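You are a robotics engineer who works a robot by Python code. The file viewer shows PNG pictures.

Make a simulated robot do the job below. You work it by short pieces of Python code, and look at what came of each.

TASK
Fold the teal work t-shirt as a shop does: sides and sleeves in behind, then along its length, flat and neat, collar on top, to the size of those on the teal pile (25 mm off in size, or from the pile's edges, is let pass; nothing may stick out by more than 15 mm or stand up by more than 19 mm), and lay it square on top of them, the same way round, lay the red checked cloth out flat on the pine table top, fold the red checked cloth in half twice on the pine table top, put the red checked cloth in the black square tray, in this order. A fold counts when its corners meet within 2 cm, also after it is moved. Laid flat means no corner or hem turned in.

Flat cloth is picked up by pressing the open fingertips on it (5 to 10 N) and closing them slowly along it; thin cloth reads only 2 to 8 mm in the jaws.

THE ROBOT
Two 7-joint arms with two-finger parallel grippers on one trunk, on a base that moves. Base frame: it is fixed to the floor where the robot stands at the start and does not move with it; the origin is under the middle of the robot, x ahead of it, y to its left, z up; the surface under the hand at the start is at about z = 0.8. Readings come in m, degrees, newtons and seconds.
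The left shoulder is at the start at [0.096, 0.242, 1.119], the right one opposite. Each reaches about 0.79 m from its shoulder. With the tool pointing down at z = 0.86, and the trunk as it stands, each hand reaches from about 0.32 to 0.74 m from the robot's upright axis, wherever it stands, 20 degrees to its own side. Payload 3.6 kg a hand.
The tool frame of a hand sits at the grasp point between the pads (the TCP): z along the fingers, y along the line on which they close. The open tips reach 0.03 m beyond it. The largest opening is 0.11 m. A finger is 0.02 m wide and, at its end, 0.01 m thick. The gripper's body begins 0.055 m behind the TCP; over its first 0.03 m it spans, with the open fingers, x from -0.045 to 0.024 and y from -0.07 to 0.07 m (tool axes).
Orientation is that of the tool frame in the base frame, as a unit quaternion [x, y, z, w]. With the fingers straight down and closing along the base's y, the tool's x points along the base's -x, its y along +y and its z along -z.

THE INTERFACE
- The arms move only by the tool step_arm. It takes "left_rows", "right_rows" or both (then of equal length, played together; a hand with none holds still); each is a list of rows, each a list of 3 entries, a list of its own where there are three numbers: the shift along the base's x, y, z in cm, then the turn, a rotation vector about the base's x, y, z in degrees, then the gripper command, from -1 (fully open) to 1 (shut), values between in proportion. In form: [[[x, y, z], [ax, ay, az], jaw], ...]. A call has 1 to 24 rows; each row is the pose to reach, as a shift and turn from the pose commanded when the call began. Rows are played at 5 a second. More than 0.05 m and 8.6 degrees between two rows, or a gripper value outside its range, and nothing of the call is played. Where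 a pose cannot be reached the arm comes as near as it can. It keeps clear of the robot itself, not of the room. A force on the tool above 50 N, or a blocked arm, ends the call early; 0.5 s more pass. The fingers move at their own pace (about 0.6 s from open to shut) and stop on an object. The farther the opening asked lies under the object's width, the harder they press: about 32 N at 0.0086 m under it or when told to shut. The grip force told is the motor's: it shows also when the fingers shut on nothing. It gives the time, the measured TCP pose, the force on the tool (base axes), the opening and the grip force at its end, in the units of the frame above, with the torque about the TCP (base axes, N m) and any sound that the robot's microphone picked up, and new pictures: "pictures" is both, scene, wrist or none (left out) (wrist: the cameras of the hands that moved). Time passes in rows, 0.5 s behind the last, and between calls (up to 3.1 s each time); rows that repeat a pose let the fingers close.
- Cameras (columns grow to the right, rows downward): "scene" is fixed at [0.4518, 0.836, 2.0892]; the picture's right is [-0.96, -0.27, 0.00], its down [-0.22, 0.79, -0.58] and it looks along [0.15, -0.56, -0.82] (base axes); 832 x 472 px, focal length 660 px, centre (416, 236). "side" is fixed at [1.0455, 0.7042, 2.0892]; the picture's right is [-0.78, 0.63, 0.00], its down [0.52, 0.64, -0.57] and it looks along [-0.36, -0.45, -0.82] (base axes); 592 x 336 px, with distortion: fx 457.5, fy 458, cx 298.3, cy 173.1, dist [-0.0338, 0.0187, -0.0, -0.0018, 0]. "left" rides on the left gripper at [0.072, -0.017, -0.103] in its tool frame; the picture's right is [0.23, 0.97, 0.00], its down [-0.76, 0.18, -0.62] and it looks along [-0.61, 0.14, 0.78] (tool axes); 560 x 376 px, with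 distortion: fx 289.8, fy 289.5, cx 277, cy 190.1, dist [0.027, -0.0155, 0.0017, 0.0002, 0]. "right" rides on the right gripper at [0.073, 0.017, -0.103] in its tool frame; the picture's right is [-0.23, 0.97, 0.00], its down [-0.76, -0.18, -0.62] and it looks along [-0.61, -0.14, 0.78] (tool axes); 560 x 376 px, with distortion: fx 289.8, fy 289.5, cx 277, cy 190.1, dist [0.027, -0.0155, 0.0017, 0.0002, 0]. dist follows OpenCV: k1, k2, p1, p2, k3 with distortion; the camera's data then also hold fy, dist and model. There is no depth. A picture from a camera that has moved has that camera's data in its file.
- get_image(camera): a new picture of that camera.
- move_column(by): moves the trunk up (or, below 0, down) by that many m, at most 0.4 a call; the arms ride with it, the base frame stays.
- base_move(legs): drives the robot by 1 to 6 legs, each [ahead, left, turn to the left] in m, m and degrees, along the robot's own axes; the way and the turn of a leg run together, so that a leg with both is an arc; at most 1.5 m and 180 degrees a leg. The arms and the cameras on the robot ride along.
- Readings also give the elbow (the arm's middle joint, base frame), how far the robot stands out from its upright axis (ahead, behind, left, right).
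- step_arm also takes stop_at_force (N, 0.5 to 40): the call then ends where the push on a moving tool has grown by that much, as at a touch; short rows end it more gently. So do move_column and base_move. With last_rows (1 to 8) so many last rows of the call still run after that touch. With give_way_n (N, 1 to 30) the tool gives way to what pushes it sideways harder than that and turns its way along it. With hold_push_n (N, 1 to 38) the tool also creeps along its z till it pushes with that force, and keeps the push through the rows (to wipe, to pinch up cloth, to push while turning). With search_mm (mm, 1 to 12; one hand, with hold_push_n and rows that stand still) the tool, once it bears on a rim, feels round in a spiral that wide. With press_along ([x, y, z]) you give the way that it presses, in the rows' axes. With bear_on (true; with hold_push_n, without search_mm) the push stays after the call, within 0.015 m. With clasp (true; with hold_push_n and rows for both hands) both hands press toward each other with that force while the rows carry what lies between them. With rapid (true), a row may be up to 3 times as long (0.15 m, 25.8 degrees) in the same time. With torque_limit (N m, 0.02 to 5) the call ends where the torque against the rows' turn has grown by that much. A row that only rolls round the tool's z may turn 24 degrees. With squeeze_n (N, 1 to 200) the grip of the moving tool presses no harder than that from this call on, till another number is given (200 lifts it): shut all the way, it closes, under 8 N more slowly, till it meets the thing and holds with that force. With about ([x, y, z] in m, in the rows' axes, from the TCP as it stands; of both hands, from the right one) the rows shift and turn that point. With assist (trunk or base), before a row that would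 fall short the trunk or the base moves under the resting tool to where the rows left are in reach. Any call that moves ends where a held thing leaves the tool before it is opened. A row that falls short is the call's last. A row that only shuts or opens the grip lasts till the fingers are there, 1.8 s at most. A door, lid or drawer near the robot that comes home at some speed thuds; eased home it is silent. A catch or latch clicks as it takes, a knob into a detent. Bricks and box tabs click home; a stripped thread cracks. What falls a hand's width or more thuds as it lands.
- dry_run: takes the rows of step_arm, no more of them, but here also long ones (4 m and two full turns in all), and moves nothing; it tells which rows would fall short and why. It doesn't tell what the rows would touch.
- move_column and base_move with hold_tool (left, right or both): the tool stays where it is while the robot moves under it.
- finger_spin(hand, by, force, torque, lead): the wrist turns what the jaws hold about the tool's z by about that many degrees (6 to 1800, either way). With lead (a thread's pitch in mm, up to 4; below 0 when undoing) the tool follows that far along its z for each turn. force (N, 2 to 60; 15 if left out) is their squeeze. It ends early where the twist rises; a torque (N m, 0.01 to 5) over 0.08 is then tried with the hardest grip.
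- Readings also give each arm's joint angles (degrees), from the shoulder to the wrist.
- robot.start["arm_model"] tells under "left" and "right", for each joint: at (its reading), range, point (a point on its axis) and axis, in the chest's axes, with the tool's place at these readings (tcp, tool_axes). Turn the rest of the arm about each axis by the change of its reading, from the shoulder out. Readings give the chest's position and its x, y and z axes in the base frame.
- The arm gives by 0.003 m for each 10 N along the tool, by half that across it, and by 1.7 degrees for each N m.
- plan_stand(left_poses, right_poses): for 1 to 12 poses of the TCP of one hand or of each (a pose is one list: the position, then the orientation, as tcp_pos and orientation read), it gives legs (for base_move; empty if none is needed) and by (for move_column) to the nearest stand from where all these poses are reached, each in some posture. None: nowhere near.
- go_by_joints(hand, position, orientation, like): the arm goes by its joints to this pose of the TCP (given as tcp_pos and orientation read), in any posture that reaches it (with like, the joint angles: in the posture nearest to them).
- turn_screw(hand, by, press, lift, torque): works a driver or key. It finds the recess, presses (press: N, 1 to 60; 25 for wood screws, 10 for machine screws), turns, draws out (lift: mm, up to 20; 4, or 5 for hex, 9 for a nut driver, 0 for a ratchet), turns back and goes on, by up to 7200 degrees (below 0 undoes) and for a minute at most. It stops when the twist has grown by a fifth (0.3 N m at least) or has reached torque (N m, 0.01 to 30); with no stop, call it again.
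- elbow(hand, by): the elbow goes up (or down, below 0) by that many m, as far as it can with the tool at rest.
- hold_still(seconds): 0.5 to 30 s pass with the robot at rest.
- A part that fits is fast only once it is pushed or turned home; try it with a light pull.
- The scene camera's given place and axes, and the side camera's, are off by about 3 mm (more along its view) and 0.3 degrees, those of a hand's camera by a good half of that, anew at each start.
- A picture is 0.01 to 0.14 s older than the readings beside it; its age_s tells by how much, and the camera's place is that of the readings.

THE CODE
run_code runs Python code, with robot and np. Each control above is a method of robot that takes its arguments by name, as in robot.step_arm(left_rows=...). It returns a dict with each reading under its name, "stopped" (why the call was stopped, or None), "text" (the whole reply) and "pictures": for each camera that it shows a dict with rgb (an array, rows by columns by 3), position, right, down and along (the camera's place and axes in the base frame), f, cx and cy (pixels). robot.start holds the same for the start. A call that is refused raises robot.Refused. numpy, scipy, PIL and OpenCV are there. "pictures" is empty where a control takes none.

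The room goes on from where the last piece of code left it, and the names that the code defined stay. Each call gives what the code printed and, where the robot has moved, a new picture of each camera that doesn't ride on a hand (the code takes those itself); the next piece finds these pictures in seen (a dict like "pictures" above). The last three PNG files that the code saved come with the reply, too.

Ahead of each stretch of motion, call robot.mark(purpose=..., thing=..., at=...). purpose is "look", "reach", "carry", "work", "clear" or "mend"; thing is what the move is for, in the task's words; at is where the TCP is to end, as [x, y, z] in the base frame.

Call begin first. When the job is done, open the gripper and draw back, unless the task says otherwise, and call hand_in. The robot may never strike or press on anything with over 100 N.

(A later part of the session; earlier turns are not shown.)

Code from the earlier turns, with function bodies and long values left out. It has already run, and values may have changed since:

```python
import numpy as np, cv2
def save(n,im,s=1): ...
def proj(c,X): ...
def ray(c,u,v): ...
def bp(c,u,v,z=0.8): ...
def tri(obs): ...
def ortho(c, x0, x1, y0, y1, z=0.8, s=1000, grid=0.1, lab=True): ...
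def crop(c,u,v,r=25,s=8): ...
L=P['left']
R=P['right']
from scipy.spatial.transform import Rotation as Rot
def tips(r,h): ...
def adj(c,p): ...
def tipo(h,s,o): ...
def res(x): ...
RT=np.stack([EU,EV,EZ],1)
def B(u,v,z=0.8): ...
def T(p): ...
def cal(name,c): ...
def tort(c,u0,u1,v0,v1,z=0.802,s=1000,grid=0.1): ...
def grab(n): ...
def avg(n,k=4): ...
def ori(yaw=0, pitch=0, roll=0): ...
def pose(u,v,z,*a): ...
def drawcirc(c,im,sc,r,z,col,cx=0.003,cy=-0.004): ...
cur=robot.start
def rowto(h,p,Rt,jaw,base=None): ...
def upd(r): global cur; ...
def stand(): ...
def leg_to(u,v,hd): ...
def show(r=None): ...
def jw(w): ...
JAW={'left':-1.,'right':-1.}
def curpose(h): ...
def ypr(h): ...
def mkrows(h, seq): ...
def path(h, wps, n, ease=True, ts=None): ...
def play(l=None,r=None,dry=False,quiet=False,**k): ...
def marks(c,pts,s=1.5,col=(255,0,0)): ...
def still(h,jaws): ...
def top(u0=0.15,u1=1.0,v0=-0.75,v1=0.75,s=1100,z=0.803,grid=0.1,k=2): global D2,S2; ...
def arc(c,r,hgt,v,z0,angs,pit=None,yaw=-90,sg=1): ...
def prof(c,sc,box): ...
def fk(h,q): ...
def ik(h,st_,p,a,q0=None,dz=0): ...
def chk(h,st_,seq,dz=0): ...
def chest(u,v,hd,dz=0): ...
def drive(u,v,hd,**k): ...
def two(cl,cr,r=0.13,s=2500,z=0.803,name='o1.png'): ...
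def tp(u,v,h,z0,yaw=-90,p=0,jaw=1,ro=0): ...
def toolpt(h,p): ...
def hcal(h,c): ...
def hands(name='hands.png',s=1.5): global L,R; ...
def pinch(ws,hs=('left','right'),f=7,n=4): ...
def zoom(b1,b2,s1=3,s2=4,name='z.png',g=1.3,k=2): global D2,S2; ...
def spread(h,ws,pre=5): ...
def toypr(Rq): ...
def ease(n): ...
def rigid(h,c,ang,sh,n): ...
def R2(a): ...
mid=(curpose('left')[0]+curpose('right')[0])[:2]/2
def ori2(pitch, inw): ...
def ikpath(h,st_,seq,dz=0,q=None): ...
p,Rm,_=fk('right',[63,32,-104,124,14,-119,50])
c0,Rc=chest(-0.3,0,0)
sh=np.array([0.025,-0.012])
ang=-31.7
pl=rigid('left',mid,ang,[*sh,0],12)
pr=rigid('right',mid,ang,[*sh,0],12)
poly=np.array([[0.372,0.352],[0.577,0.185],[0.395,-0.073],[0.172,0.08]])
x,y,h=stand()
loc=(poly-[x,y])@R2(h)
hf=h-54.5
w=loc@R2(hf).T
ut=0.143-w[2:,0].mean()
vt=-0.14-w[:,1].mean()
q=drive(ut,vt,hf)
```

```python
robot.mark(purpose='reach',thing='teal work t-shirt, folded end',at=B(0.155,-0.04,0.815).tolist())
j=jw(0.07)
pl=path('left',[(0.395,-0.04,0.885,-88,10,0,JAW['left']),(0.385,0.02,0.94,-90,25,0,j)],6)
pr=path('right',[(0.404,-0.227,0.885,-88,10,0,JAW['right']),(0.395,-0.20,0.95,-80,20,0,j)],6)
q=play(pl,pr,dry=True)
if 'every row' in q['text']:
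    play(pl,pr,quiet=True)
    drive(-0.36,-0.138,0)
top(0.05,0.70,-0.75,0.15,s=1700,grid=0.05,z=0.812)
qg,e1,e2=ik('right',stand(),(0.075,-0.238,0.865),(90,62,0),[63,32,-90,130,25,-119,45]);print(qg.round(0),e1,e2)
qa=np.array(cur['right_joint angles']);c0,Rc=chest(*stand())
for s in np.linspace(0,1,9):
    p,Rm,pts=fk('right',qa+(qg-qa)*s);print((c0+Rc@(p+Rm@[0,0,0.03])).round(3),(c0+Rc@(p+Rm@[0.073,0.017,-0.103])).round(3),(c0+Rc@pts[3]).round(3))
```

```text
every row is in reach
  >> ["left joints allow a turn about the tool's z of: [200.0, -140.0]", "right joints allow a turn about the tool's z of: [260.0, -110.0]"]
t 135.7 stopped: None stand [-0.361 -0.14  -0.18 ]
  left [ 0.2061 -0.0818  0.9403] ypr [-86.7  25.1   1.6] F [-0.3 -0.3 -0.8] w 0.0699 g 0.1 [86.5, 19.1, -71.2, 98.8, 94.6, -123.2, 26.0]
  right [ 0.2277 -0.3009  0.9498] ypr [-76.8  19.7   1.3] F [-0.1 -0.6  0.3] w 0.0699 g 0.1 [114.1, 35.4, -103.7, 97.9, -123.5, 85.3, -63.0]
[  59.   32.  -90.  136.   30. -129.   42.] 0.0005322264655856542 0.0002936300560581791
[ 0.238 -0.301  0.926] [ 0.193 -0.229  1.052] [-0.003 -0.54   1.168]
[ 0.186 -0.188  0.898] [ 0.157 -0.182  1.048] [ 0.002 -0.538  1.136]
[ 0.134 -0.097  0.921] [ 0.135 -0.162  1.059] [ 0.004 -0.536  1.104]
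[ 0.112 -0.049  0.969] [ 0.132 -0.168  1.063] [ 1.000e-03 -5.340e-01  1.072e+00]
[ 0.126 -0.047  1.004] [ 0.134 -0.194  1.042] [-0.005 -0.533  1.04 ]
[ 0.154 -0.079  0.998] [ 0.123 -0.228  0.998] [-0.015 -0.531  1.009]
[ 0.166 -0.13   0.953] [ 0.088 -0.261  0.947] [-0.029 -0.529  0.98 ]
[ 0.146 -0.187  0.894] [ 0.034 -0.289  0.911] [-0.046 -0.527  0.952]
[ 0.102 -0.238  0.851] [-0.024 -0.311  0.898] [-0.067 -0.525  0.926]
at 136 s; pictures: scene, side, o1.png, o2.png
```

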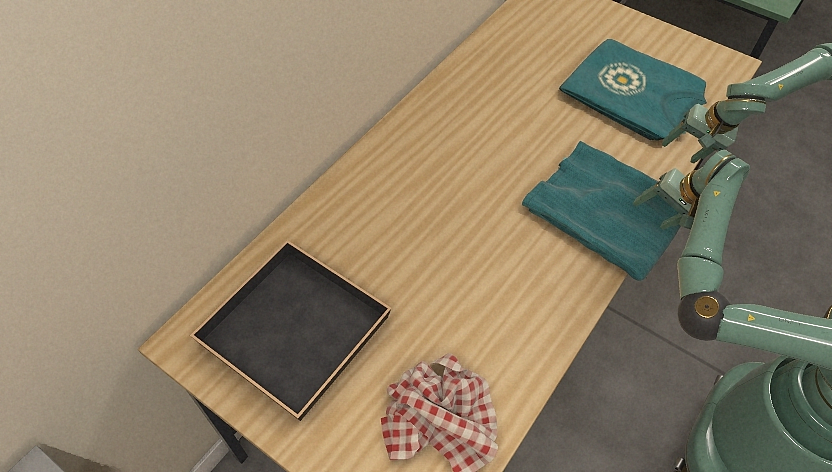

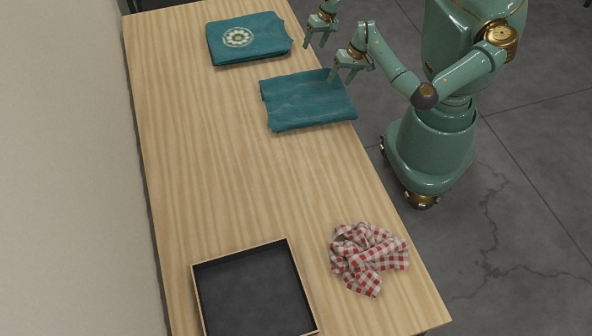

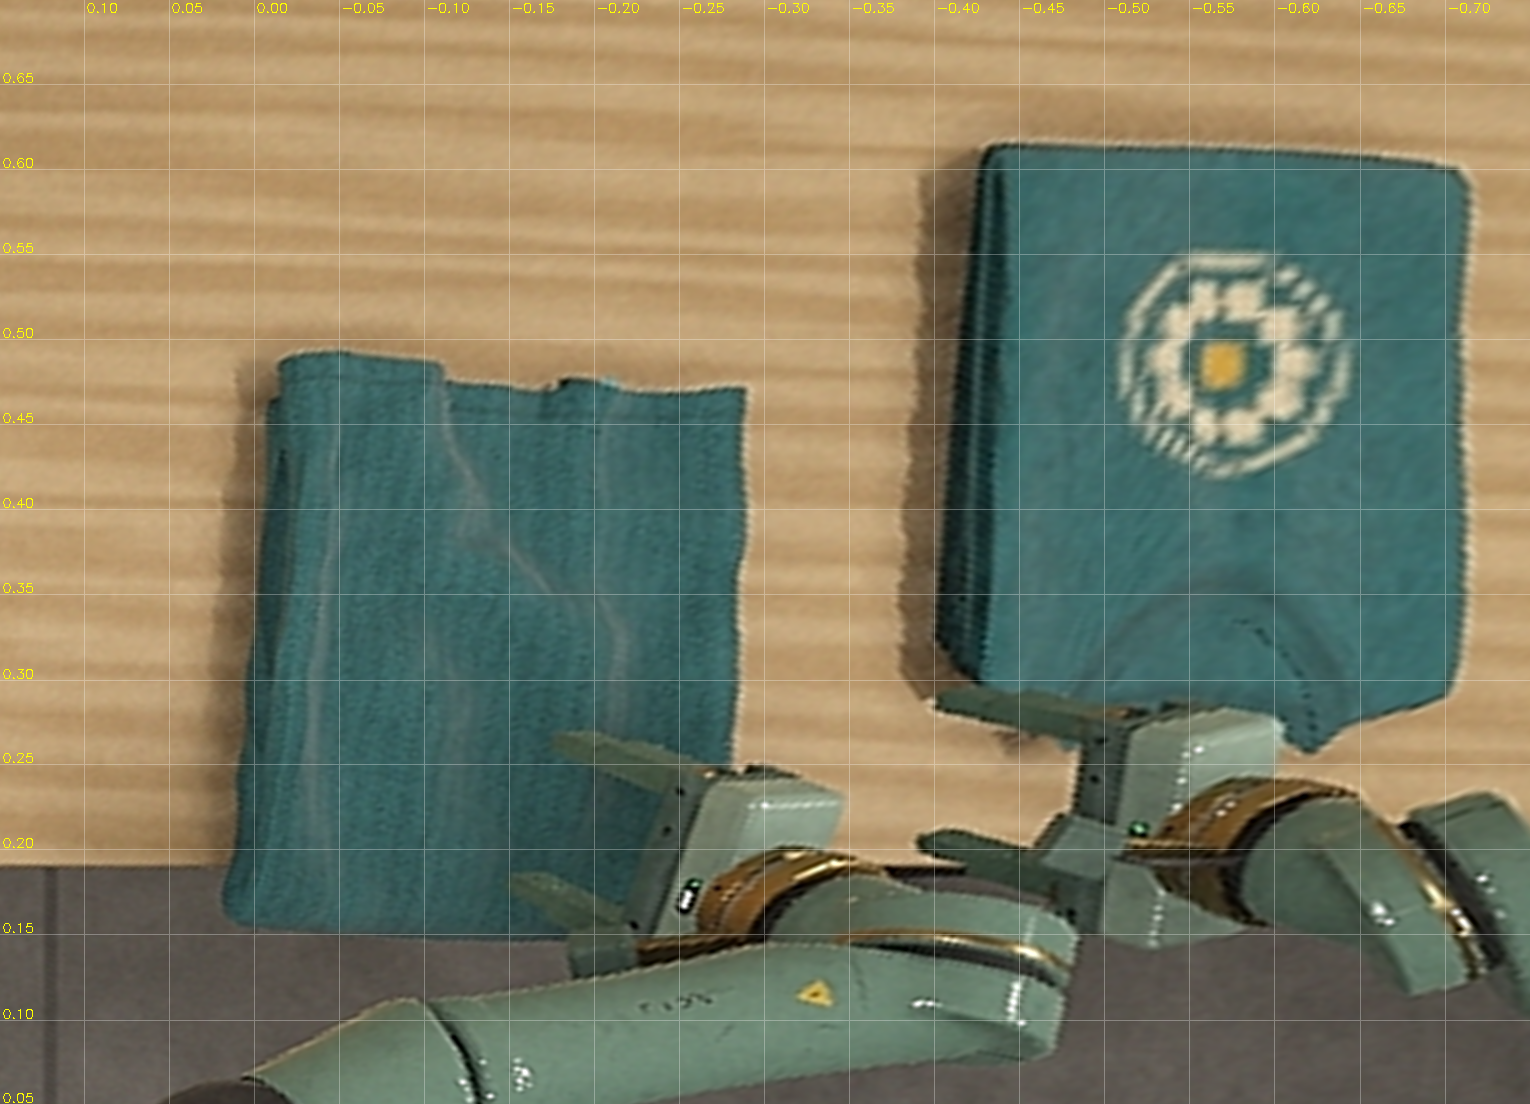

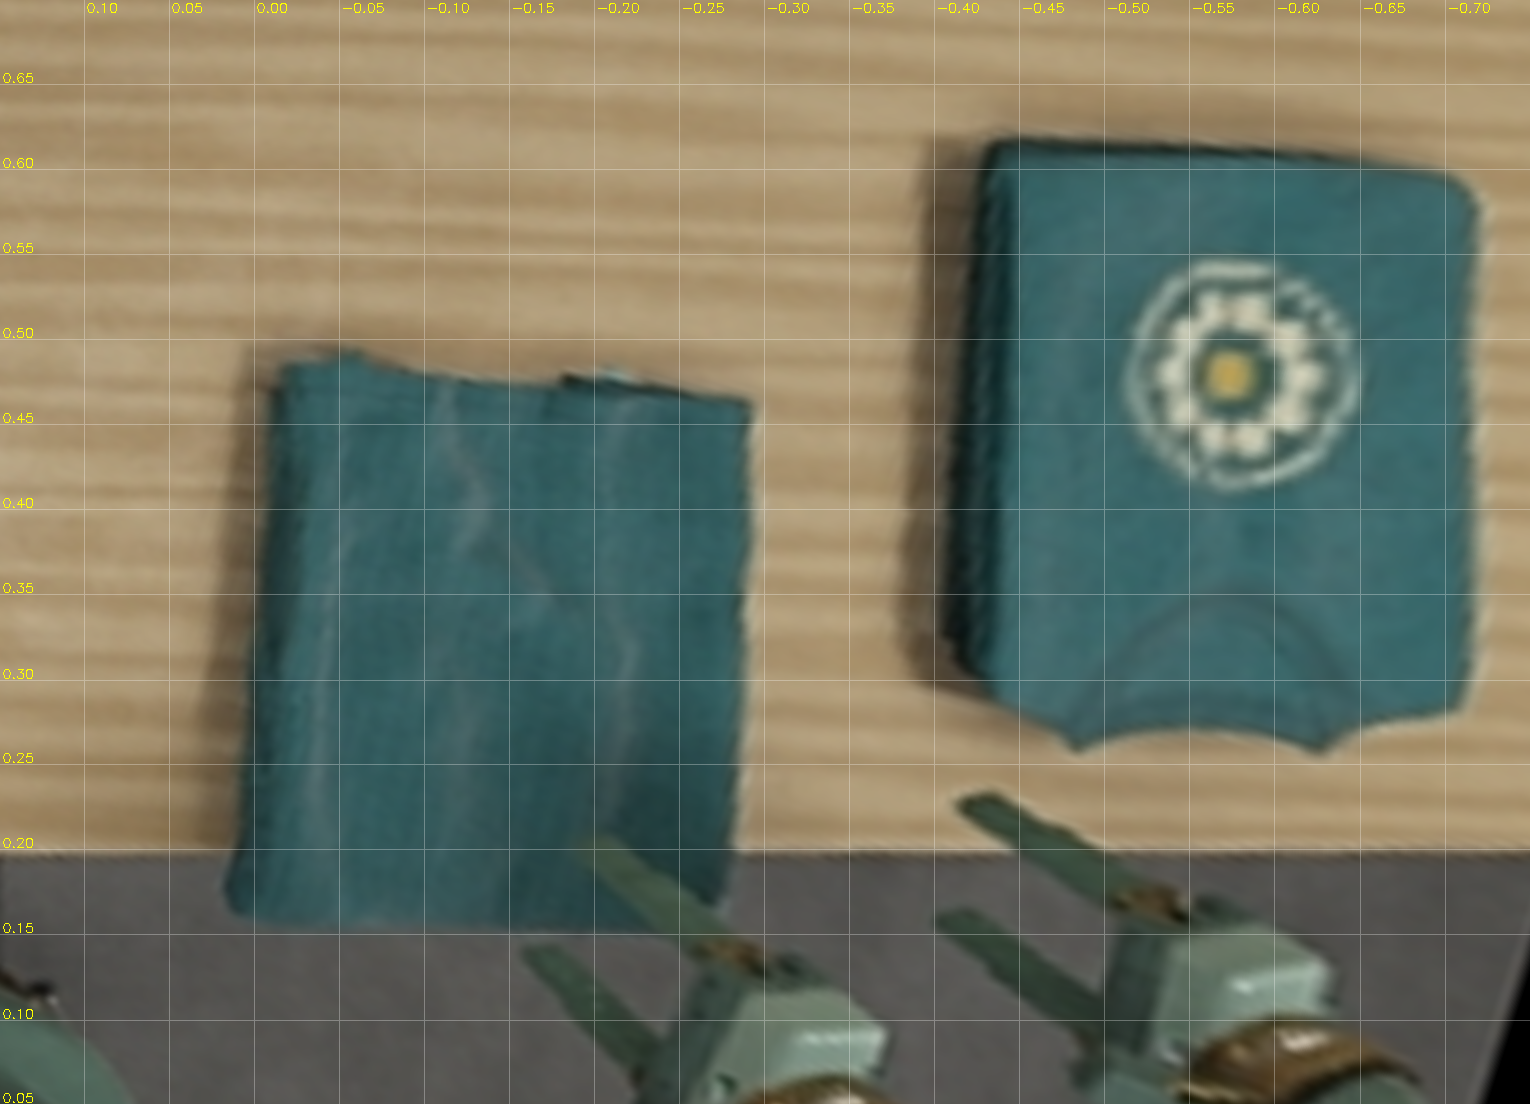

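```python
pl=path('left',[(0.14,0.04,0.91,-90,45,0,j),(0.085,0.09,0.86,-90,62,0,j)],8)
q=play(pl,None,dry=True)
if 'every row' in q['text']:
    play(pl,None,quiet=True)
    P_=pose(0.075,-0.238,0.865,90,62,0)
    try:
        q=robot.go_by_joints(hand='right',position=P_[:3],orientation=P_[3:],like=[float(x) for x in qg]);m=dict(cur);m.update(q);upd(m);show()
    except robot.Refused as e: print(e)
hands()
```

```text
every row is in reach
  >> ["left joints allow a turn about the tool's z of: [240.0, -240.0]"]
t 142.2 stopped: None stand [-0.361 -0.14  -0.18 ]
  left [0.0854 0.0906 0.8596] ypr [-90.   61.9  -0. ] F [-0.8 -1.4 -1.2] w 0.0699 g 0.0 [51.4, 63.1, -80.4, 142.6, 13.6, -94.0, 26.8]
  right [ 0.0749 -0.2376  0.8655] ypr [90.5 62.   0.7] F [-0.5  0.5  1.1] w 0.0699 g 0.1 [54.9, 32.5, -85.5, 136.5, 28.0, -127.5, 37.7]
at 142 s; pictures: scene, side, hands.png
```

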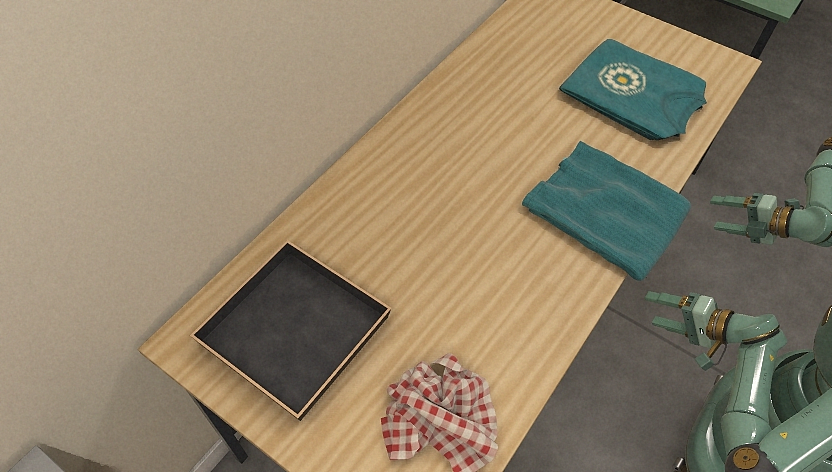

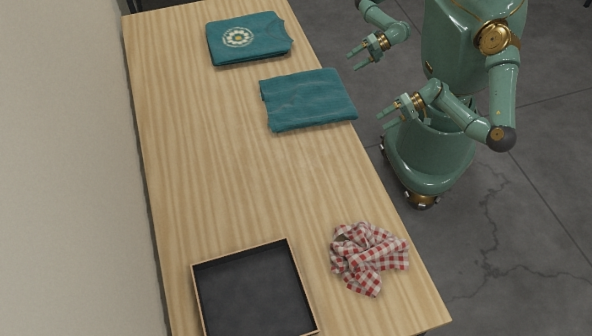

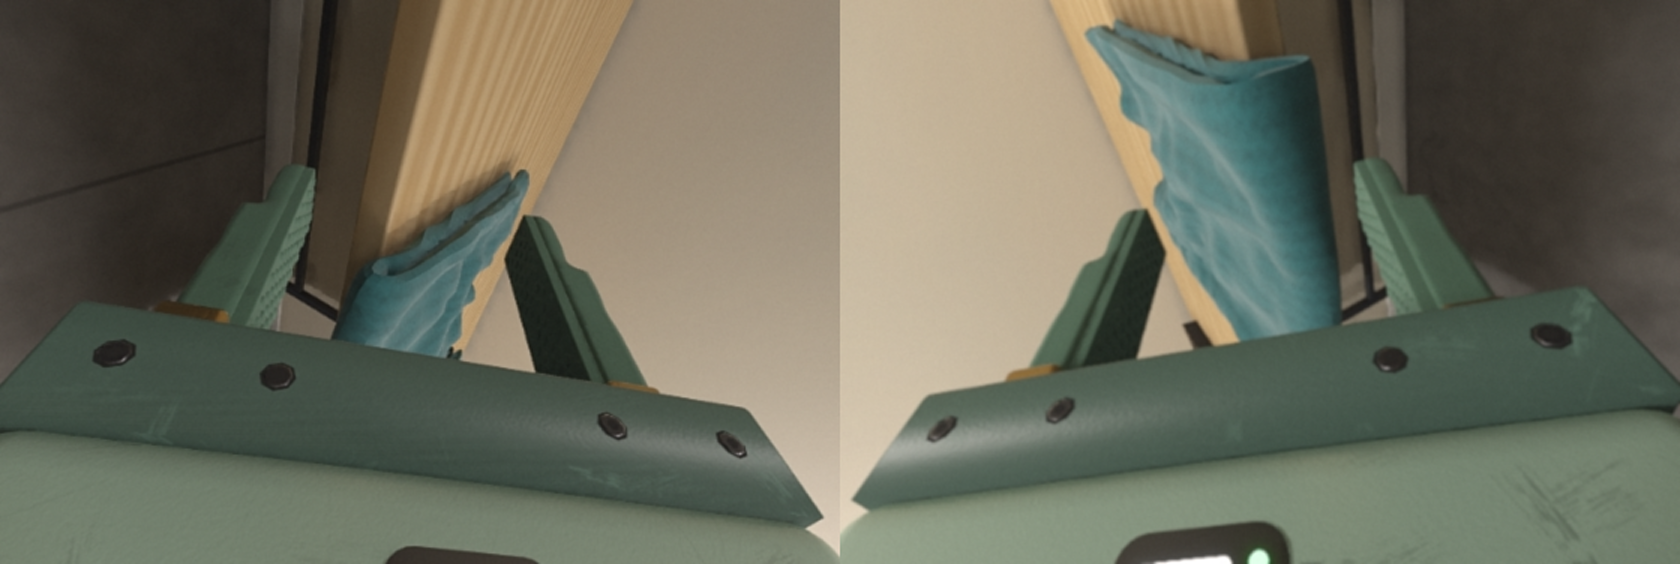

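```python
S2=avg('scene',5);D2=avg('side',5);S_pile,D_pile=S2,D2
for nm,o in [('right corner',[(R,313,38),(S2,690.5,206),(D2,335,68)]),('left corner',[(L,247,177),(S2,640,280),(D2,357,119)])]:
    X,e=tri(o);print(nm,T(X).round(3),e)
save('c.png',np.clip(np.vstack([np.hstack([crop(R,313,38,40,5),crop(S2,690,206,40,5),crop(D2,335,68,40,5)]),np.hstack([crop(L,247,177,40,5),crop(S2,640,280,40,5),crop(D2,357,119,40,5)])])*1.3,0,255).astype(np.uint8))
# pile height by stereo correlation of the logo
best=[]
for z in np.arange(0.80,0.86,0.002):
    a=tort(S2,0.40,0.56,-0.64,-0.47,z=z,s=1000,grid=0).astype(float).sum(2);b=tort(D2,0.40,0.56,-0.64,-0.47,z=z,s=1000,grid=0).astype(float).sum(2)
    best.append((np.corrcoef(cv2.GaussianBlur(a,(0,0),2).ravel(),b.ravel())[0,1],z))
print(max(best))
zp=max(best)[1]
save('o1.png',np.hstack([tort(S2,0.2,0.66,-0.76,-0.34,z=zp,s=2000,grid=0.05),tort(D2,0.2,0.66,-0.76,-0.34,z=zp,s=2000,grid=0.05)]))
save('c2.png',np.clip(np.hstack([cv2.resize(L['rgb'][90:250,200:380],None,fx=5,fy=5,interpolation=cv2.INTER_CUBIC),cv2.resize(R['rgb'][0:160,150:340],None,fx=5,fy=5,interpolation=cv2.INTER_CUBIC)])*1.3,0,255).astype(np.uint8))
```

```text
right corner [ 0.146 -0.27   0.797] [array([-7.1, -2.3]), array([ 2.1, -0. ]), array([-0.1,  1.6])]
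left corner [0.164 0.016 0.808] [array([-0.5,  5.1]), array([-2.6,  0.5]), array([ 0.6, -0.2])]
(np.float64(0.8889537187271567), np.float64(0.8300000000000001))
at 142 s; pictures: c.png, o1.png, c2.png
```

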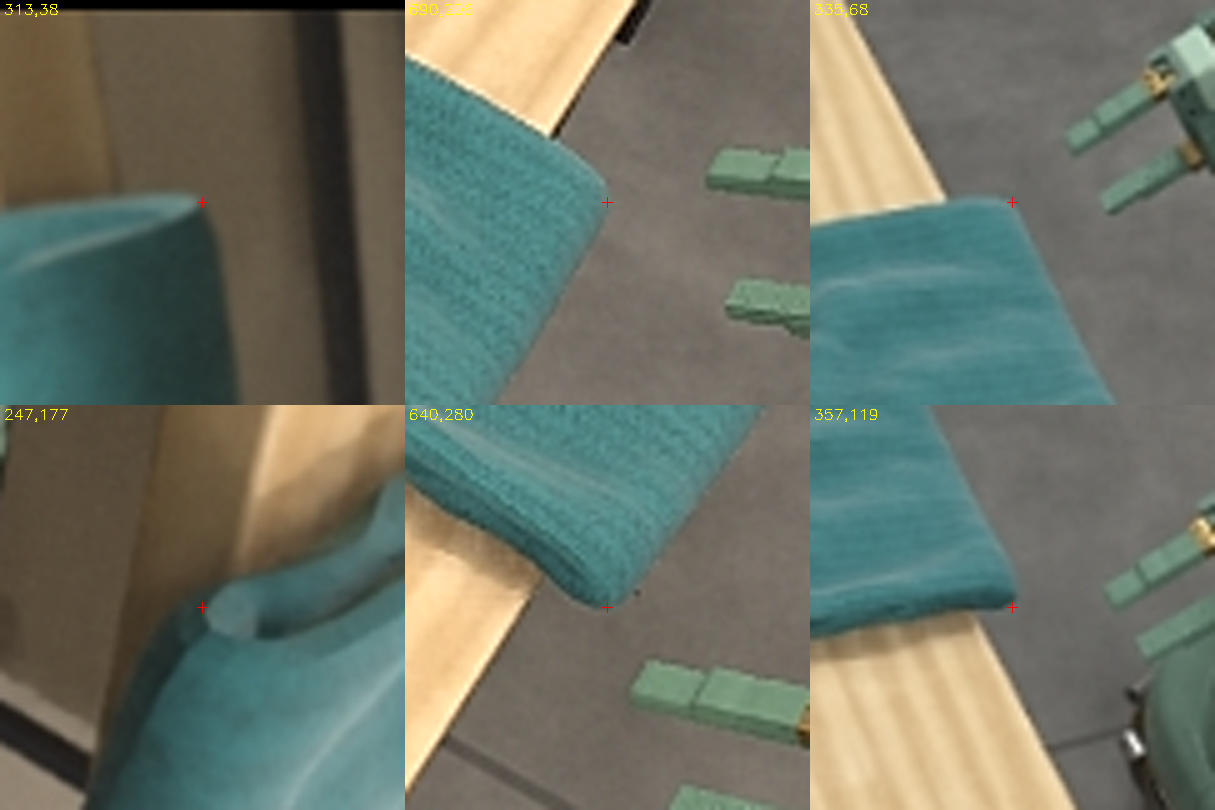

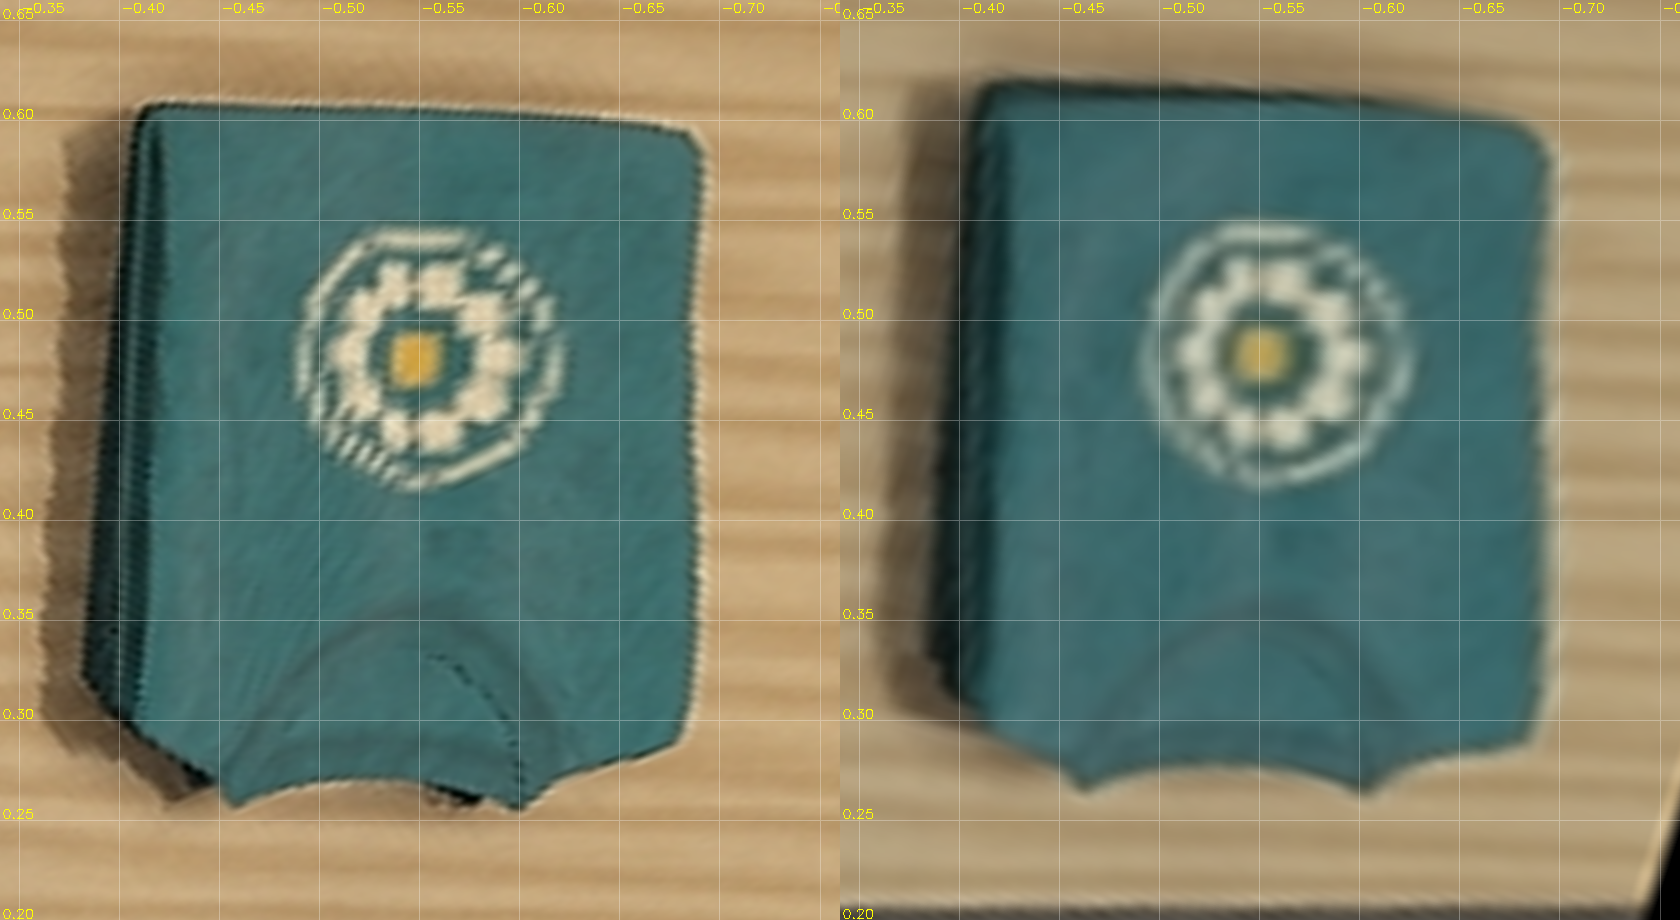

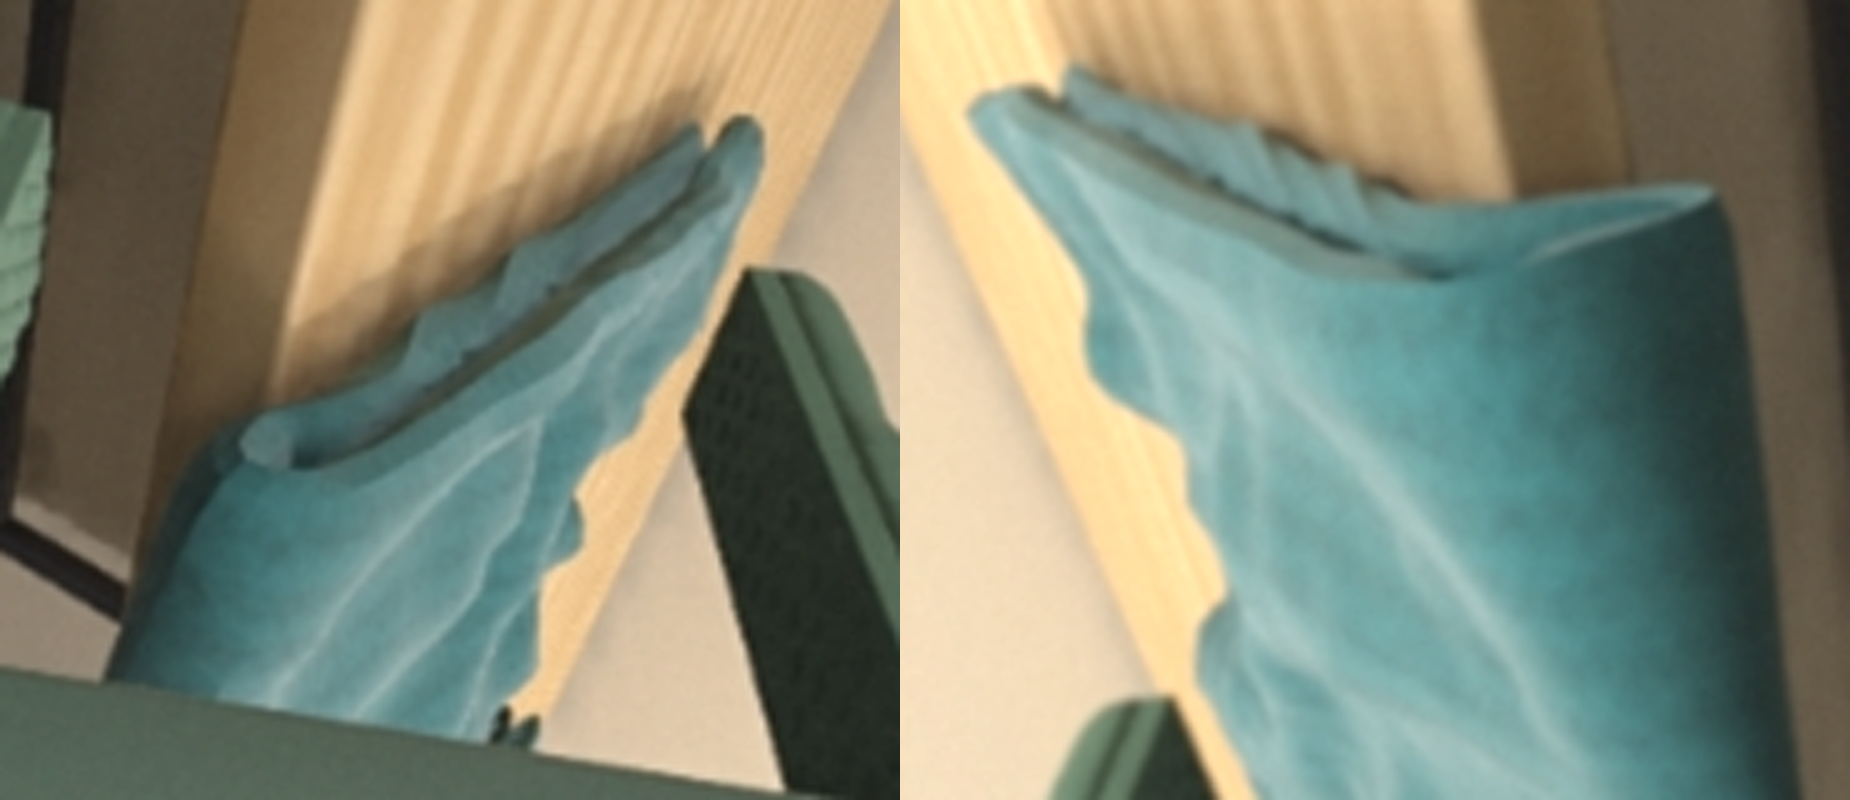

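```python
def tq(u,v,z,yaw,p,jaw=1,ro=0):
    d=T(ori(yaw,p,ro).apply([0,0,1]));t=np.array([u,v,z])-0.03*d
    return (*t,yaw,p,ro,jaw)
pl=path('left',[tq(0.118,0.0,0.815,-90,74,j),tq(0.14,-0.025,0.803,-90,78,j),tq(0.18,-0.025,0.803,-90,78,j)],10,ts=[0.5,0.7,1])
pr=path('right',[tq(0.112,-0.236,0.812,90,74,j),tq(0.132,-0.235,0.798,90,78,j),tq(0.173,-0.235,0.798,90,78,j)],10,ts=[0.5,0.7,1])
q=play(pl,pr,dry=True)
if 'every row' in q['text']: play(pl,pr)
hands()
```

```text
every row is in reach
t 144.7 stopped: None stand [-0.361 -0.14  -0.18 ]
  left [ 0.1501 -0.0254  0.809 ] ypr [-89.8  78.1   0.2] F [-1.2 -1.7 -1.6] w 0.0699 g 0.0 [50.8, 34.1, -87.4, 113.9, -9.1, -97.2, 34.2]
  right [ 0.1444 -0.2357  0.8038] ypr [90.  77.8 -0.1] F [-0.9  0.9  1.5] w 0.0699 g 0.1 [62.2, 29.8, -101.8, 112.3, 1.4, -108.1, 47.4]
  >> ["left joints allow a turn about the tool's z of: [270.0, -210.0]", "right joints allow a turn about the tool's z of: [200.0, -270.0]"]
at 145 s; pictures: scene, side, hands.png
```

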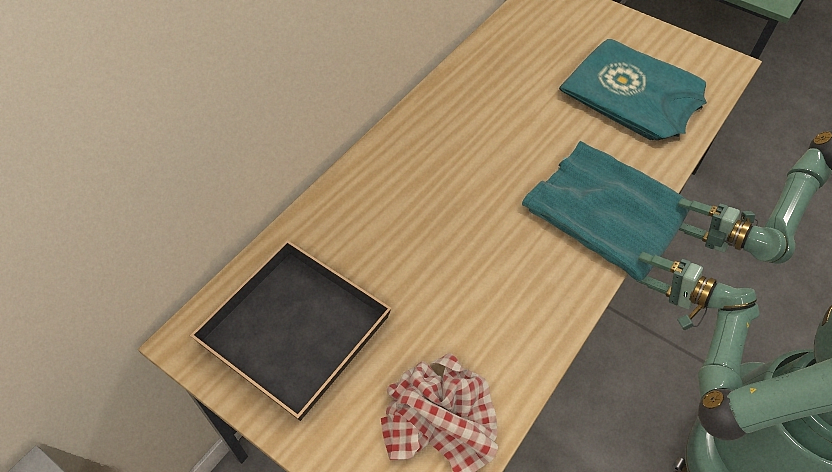

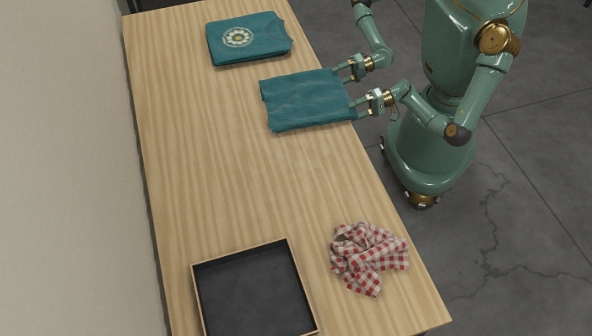

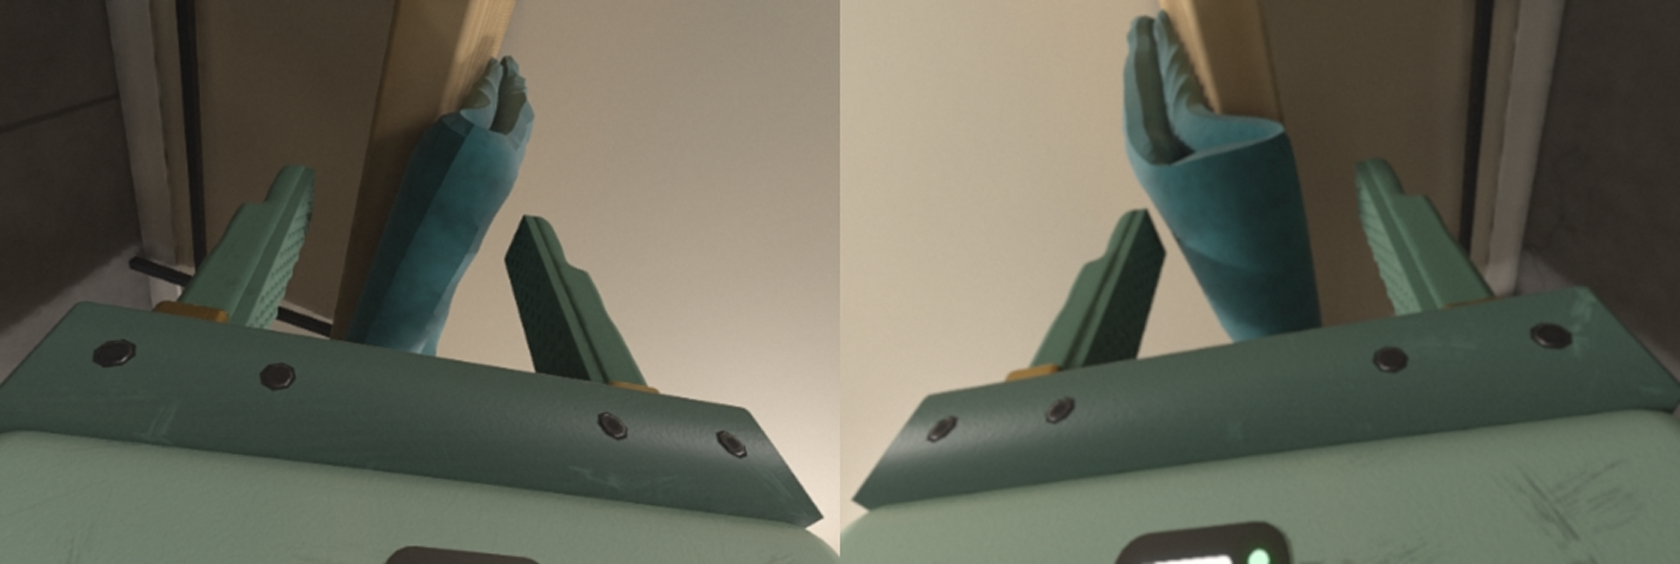

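```python
pl=path('left',[tq(0.183,-0.025,0.806,-90,78,1)],5,ease=False);pr=path('right',[tq(0.176,-0.235,0.805,90,78,1)],5,ease=False)
pl+=pl[-1:]*2;pr+=pr[-1:]*2
play(pl,pr)
hands()
```

```text
t 146.1 stopped: None stand [-0.361 -0.14  -0.18 ]
  left [ 0.1538 -0.0249  0.8137] ypr [-89.5  78.1   0.6] F [-1.8 -1.8  1.2] w 0.0077 g 23.1 [51.4, 34.2, -87.0, 114.2, -8.4, -96.9, 33.5]
  right [ 0.1459 -0.2352  0.8117] ypr [89.5 78.4 -0.6] F [-1.   1.2  2.6] w 0.0087 g 17.4 [62.5, 29.9, -101.3, 113.1, 1.4, -108.3, 46.7]
  >> ["left joints allow a turn about the tool's z of: [270.0, -210.0]", "right joints allow a turn about the tool's z of: [200.0, -270.0]"]
at 146 s; pictures: scene, side, hands.png
```

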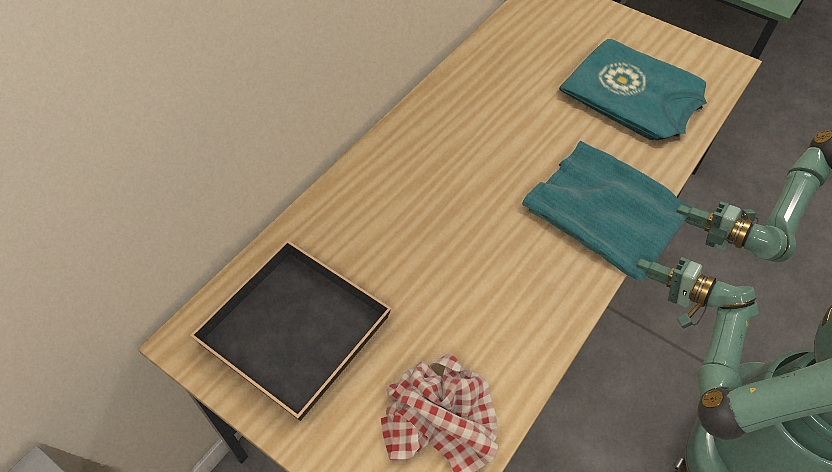

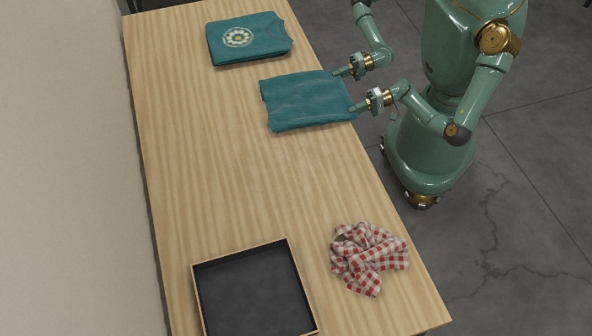

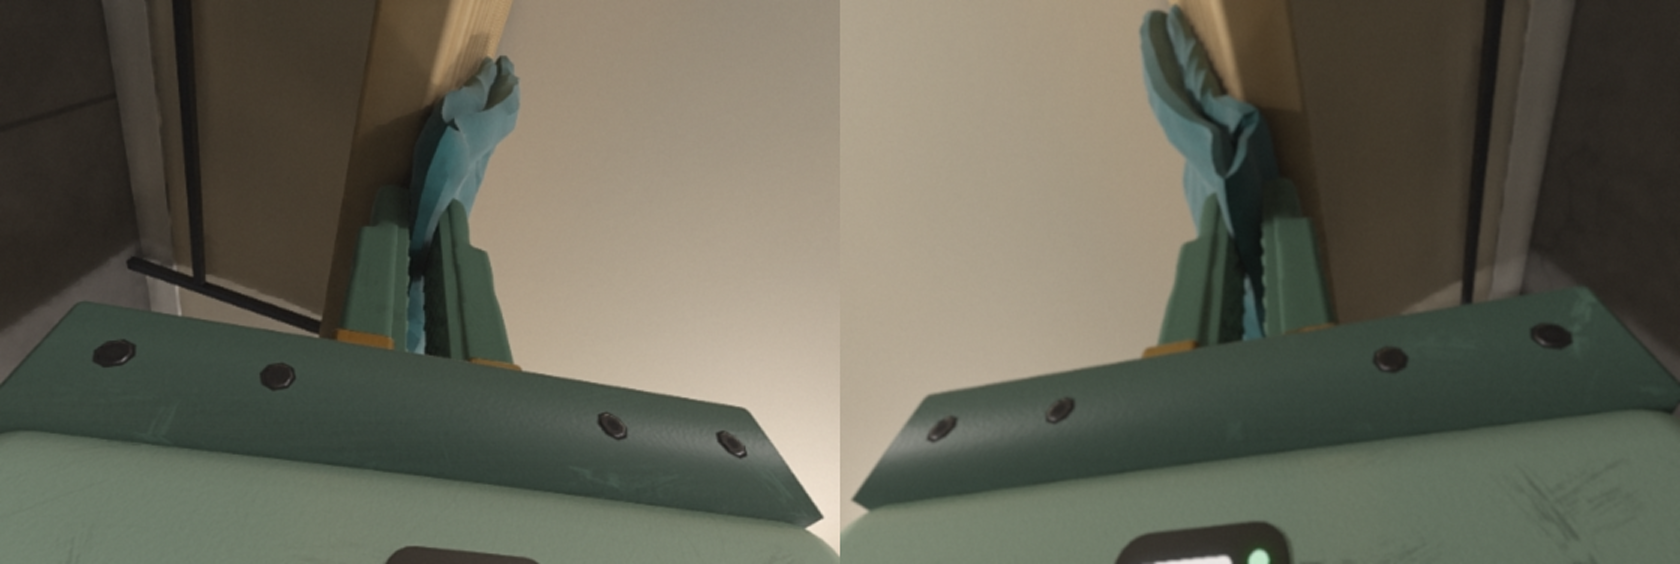

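```python
robot.mark(purpose='carry',thing='teal work t-shirt onto the teal pile',at=B(0.585,-0.555,0.88).tolist())
ts=[0.15,0.45,0.75,1]
pl=path('left',[tq(0.182,-0.025,0.845,-90,70),tq(0.21,-0.025,0.96,-90,45),tq(0.225,-0.025,1.065,-90,24),tq(0.22,-0.025,1.14,-90,12)],22,ts=ts)
pr=path('right',[tq(0.176,-0.235,0.845,90,70),tq(0.206,-0.235,0.96,90,45),tq(0.223,-0.235,1.065,90,24),tq(0.22,-0.235,1.14,90,12)],22,ts=ts)
q=play(pl,pr,dry=True)
if 'every row' in q['text']: play(pl,pr)
hands();zoom((500,40,800,330),(230,0,440,200))
```

```text
every row is in reach
t 151.0 stopped: None stand [-0.361 -0.14  -0.18 ]
  left [ 0.2144 -0.0256  1.1683] ypr [-89.9  12.   -0.3] F [-0.1 -0.6 -1.2] w 0.0073 g 21.6 [121.3, 19.6, -73.7, 73.1, 145.9, -141.1, 19.7]
  right [ 0.2145 -0.2342  1.1682] ypr [89.9 12.  -0.2] F [-0.6 -0.2 -0.4] w 0.0081 g 15.1 [121.6, 16.0, -74.0, 70.6, 145.2, -140.9, 20.3]
  >> ["left joints allow a turn about the tool's z of: [210.0, -190.0]", "right joints allow a turn about the tool's z of: [190.0, -210.0]"]
at 153 s; pictures: scene, side, hands.png, z.png
```

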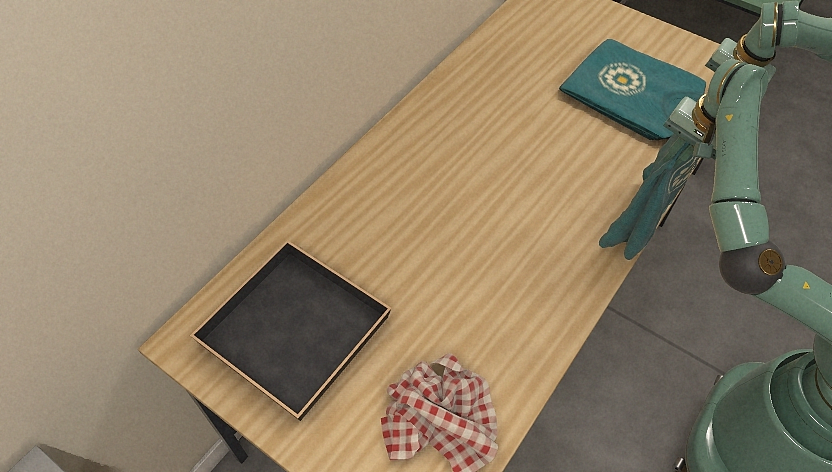

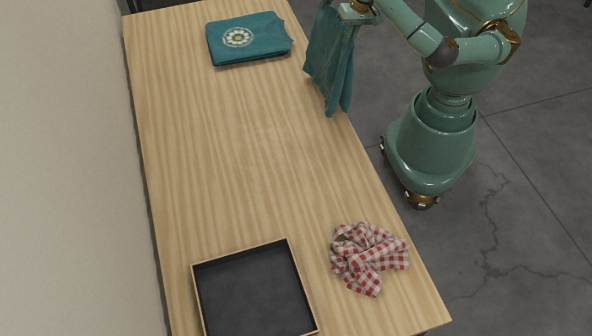

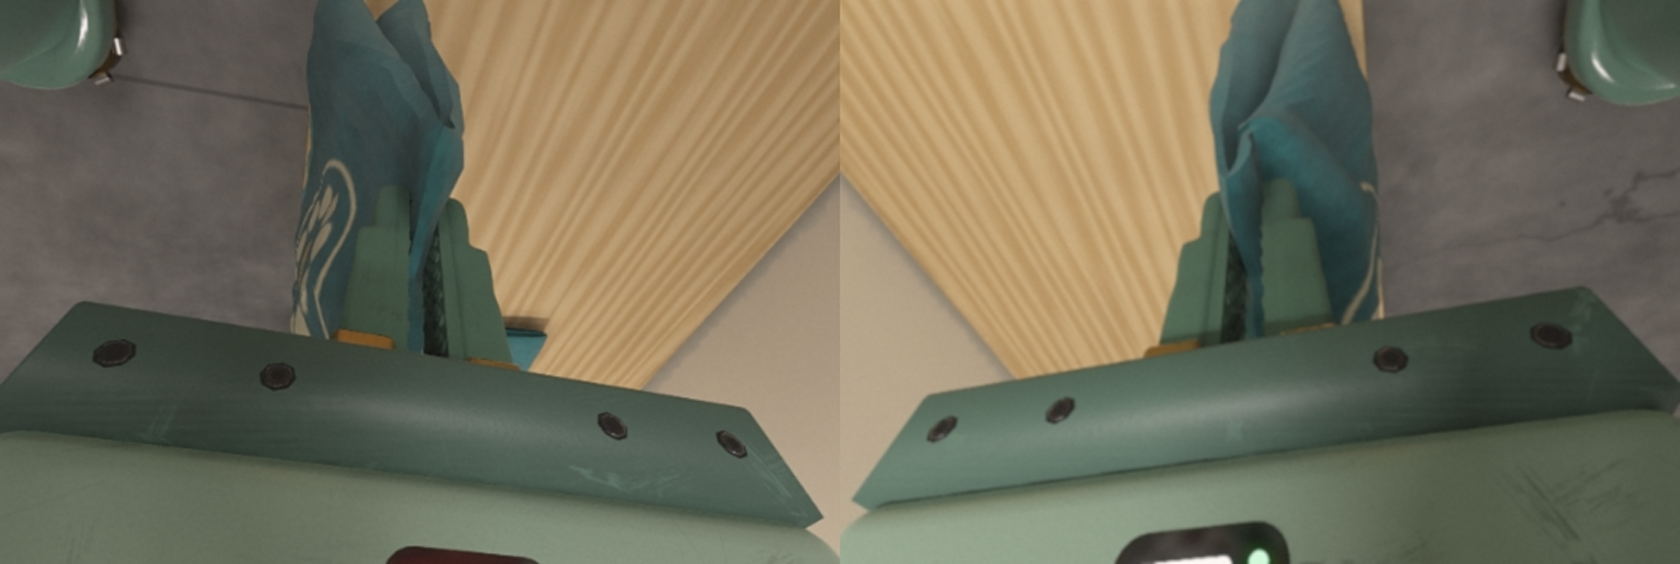

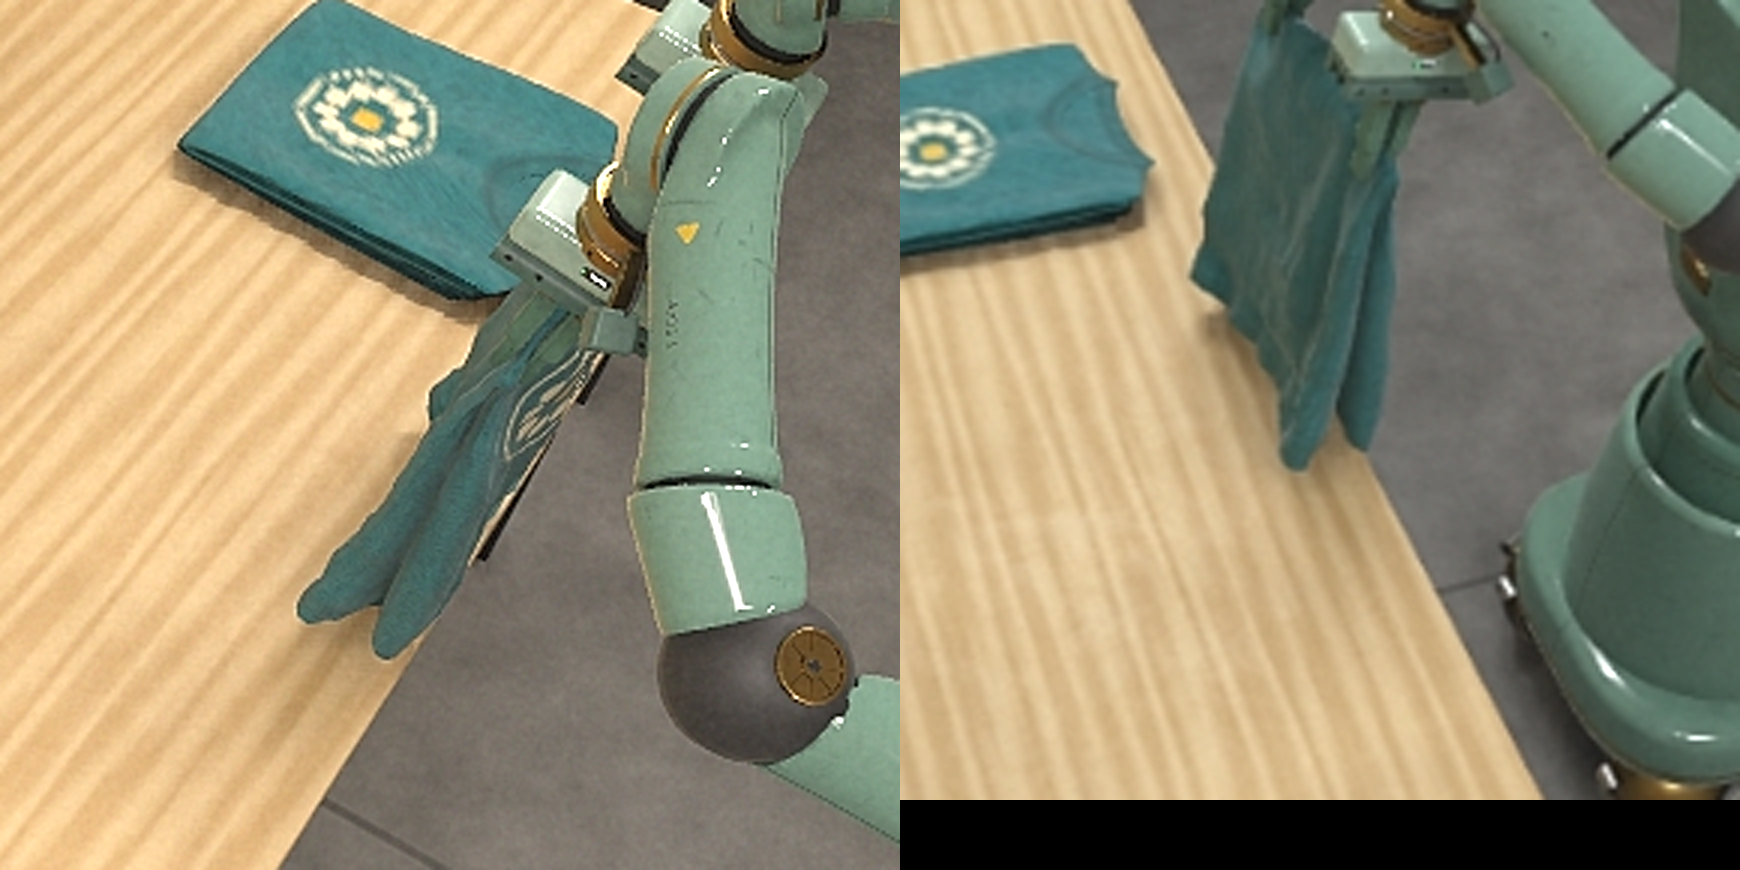

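```python
for o in[[(S2,600,243),(D2,329.5,116)],[(S2,628,259),(D2,346,112)]]:
    X,e=tri(o);print(T(X).round(3),e)
pl=path('left',[tq(0.10,-0.033,1.135,-90,12),tq(0.012,-0.035,1.078,-90,10)],12)
pr=path('right',[tq(0.10,-0.243,1.135,90,12),tq(0.012,-0.245,1.078,90,10)],12)
q=play(pl,pr,dry=True)
if 'every row' in q['text']:
    play(pl,pr)
    drive(-0.255,-0.538,-2)
hands();zoom((530,0,830,290),(200,0,410,200))
```

```text
[0.275 0.006 0.851] [array([-0. ,  0.1]), array([ 0., -0.])]
[ 0.205 -0.004  0.837] [array([ 0.2, -0.4]), array([0.1, 0.3])]
every row is in reach
t 155.6 stopped: None stand [-0.361 -0.14  -0.18 ]
  left [ 0.0063 -0.0342  1.1074] ypr [-89.9  10.    0.1] F [-0.  -1.3 -1. ] w 0.0073 g 22.5 [127.4, 33.3, -77.7, 125.2, 155.0, -123.1, 48.0]
  right [ 0.0061 -0.2452  1.1083] ypr [90.1 10.   0.1] F [-0.   0.9  0.1] w 0.0081 g 15.4 [127.7, 33.4, -78.0, 125.1, 154.9, -122.5, 47.0]
  >> ["left joints allow a turn about the tool's z of: [230.0, -160.0]", "right joints allow a turn about the tool's z of: [160.0, -230.0]"]
t 158.8 stopped: None stand [-0.259 -0.536 -1.88 ]
  left [ 0.1158 -0.4427  1.1067] ypr [-91.3  10.   -0.2] F [-0.1 -1.5 -1.4] w 0.0073 g 21.8 [127.2, 33.3, -77.7, 125.3, 154.9, -123.0, 48.0]
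  right [ 0.1099 -0.6536  1.1079] ypr [88.6  9.9 -0.1] F [-0.1  0.7 -0.1] w 0.0081 g 15.1 [127.7, 33.4, -78.0, 125.0, 155.0, -122.5, 46.9]
at 160 s; pictures: scene, side, hands.png, z.png
```

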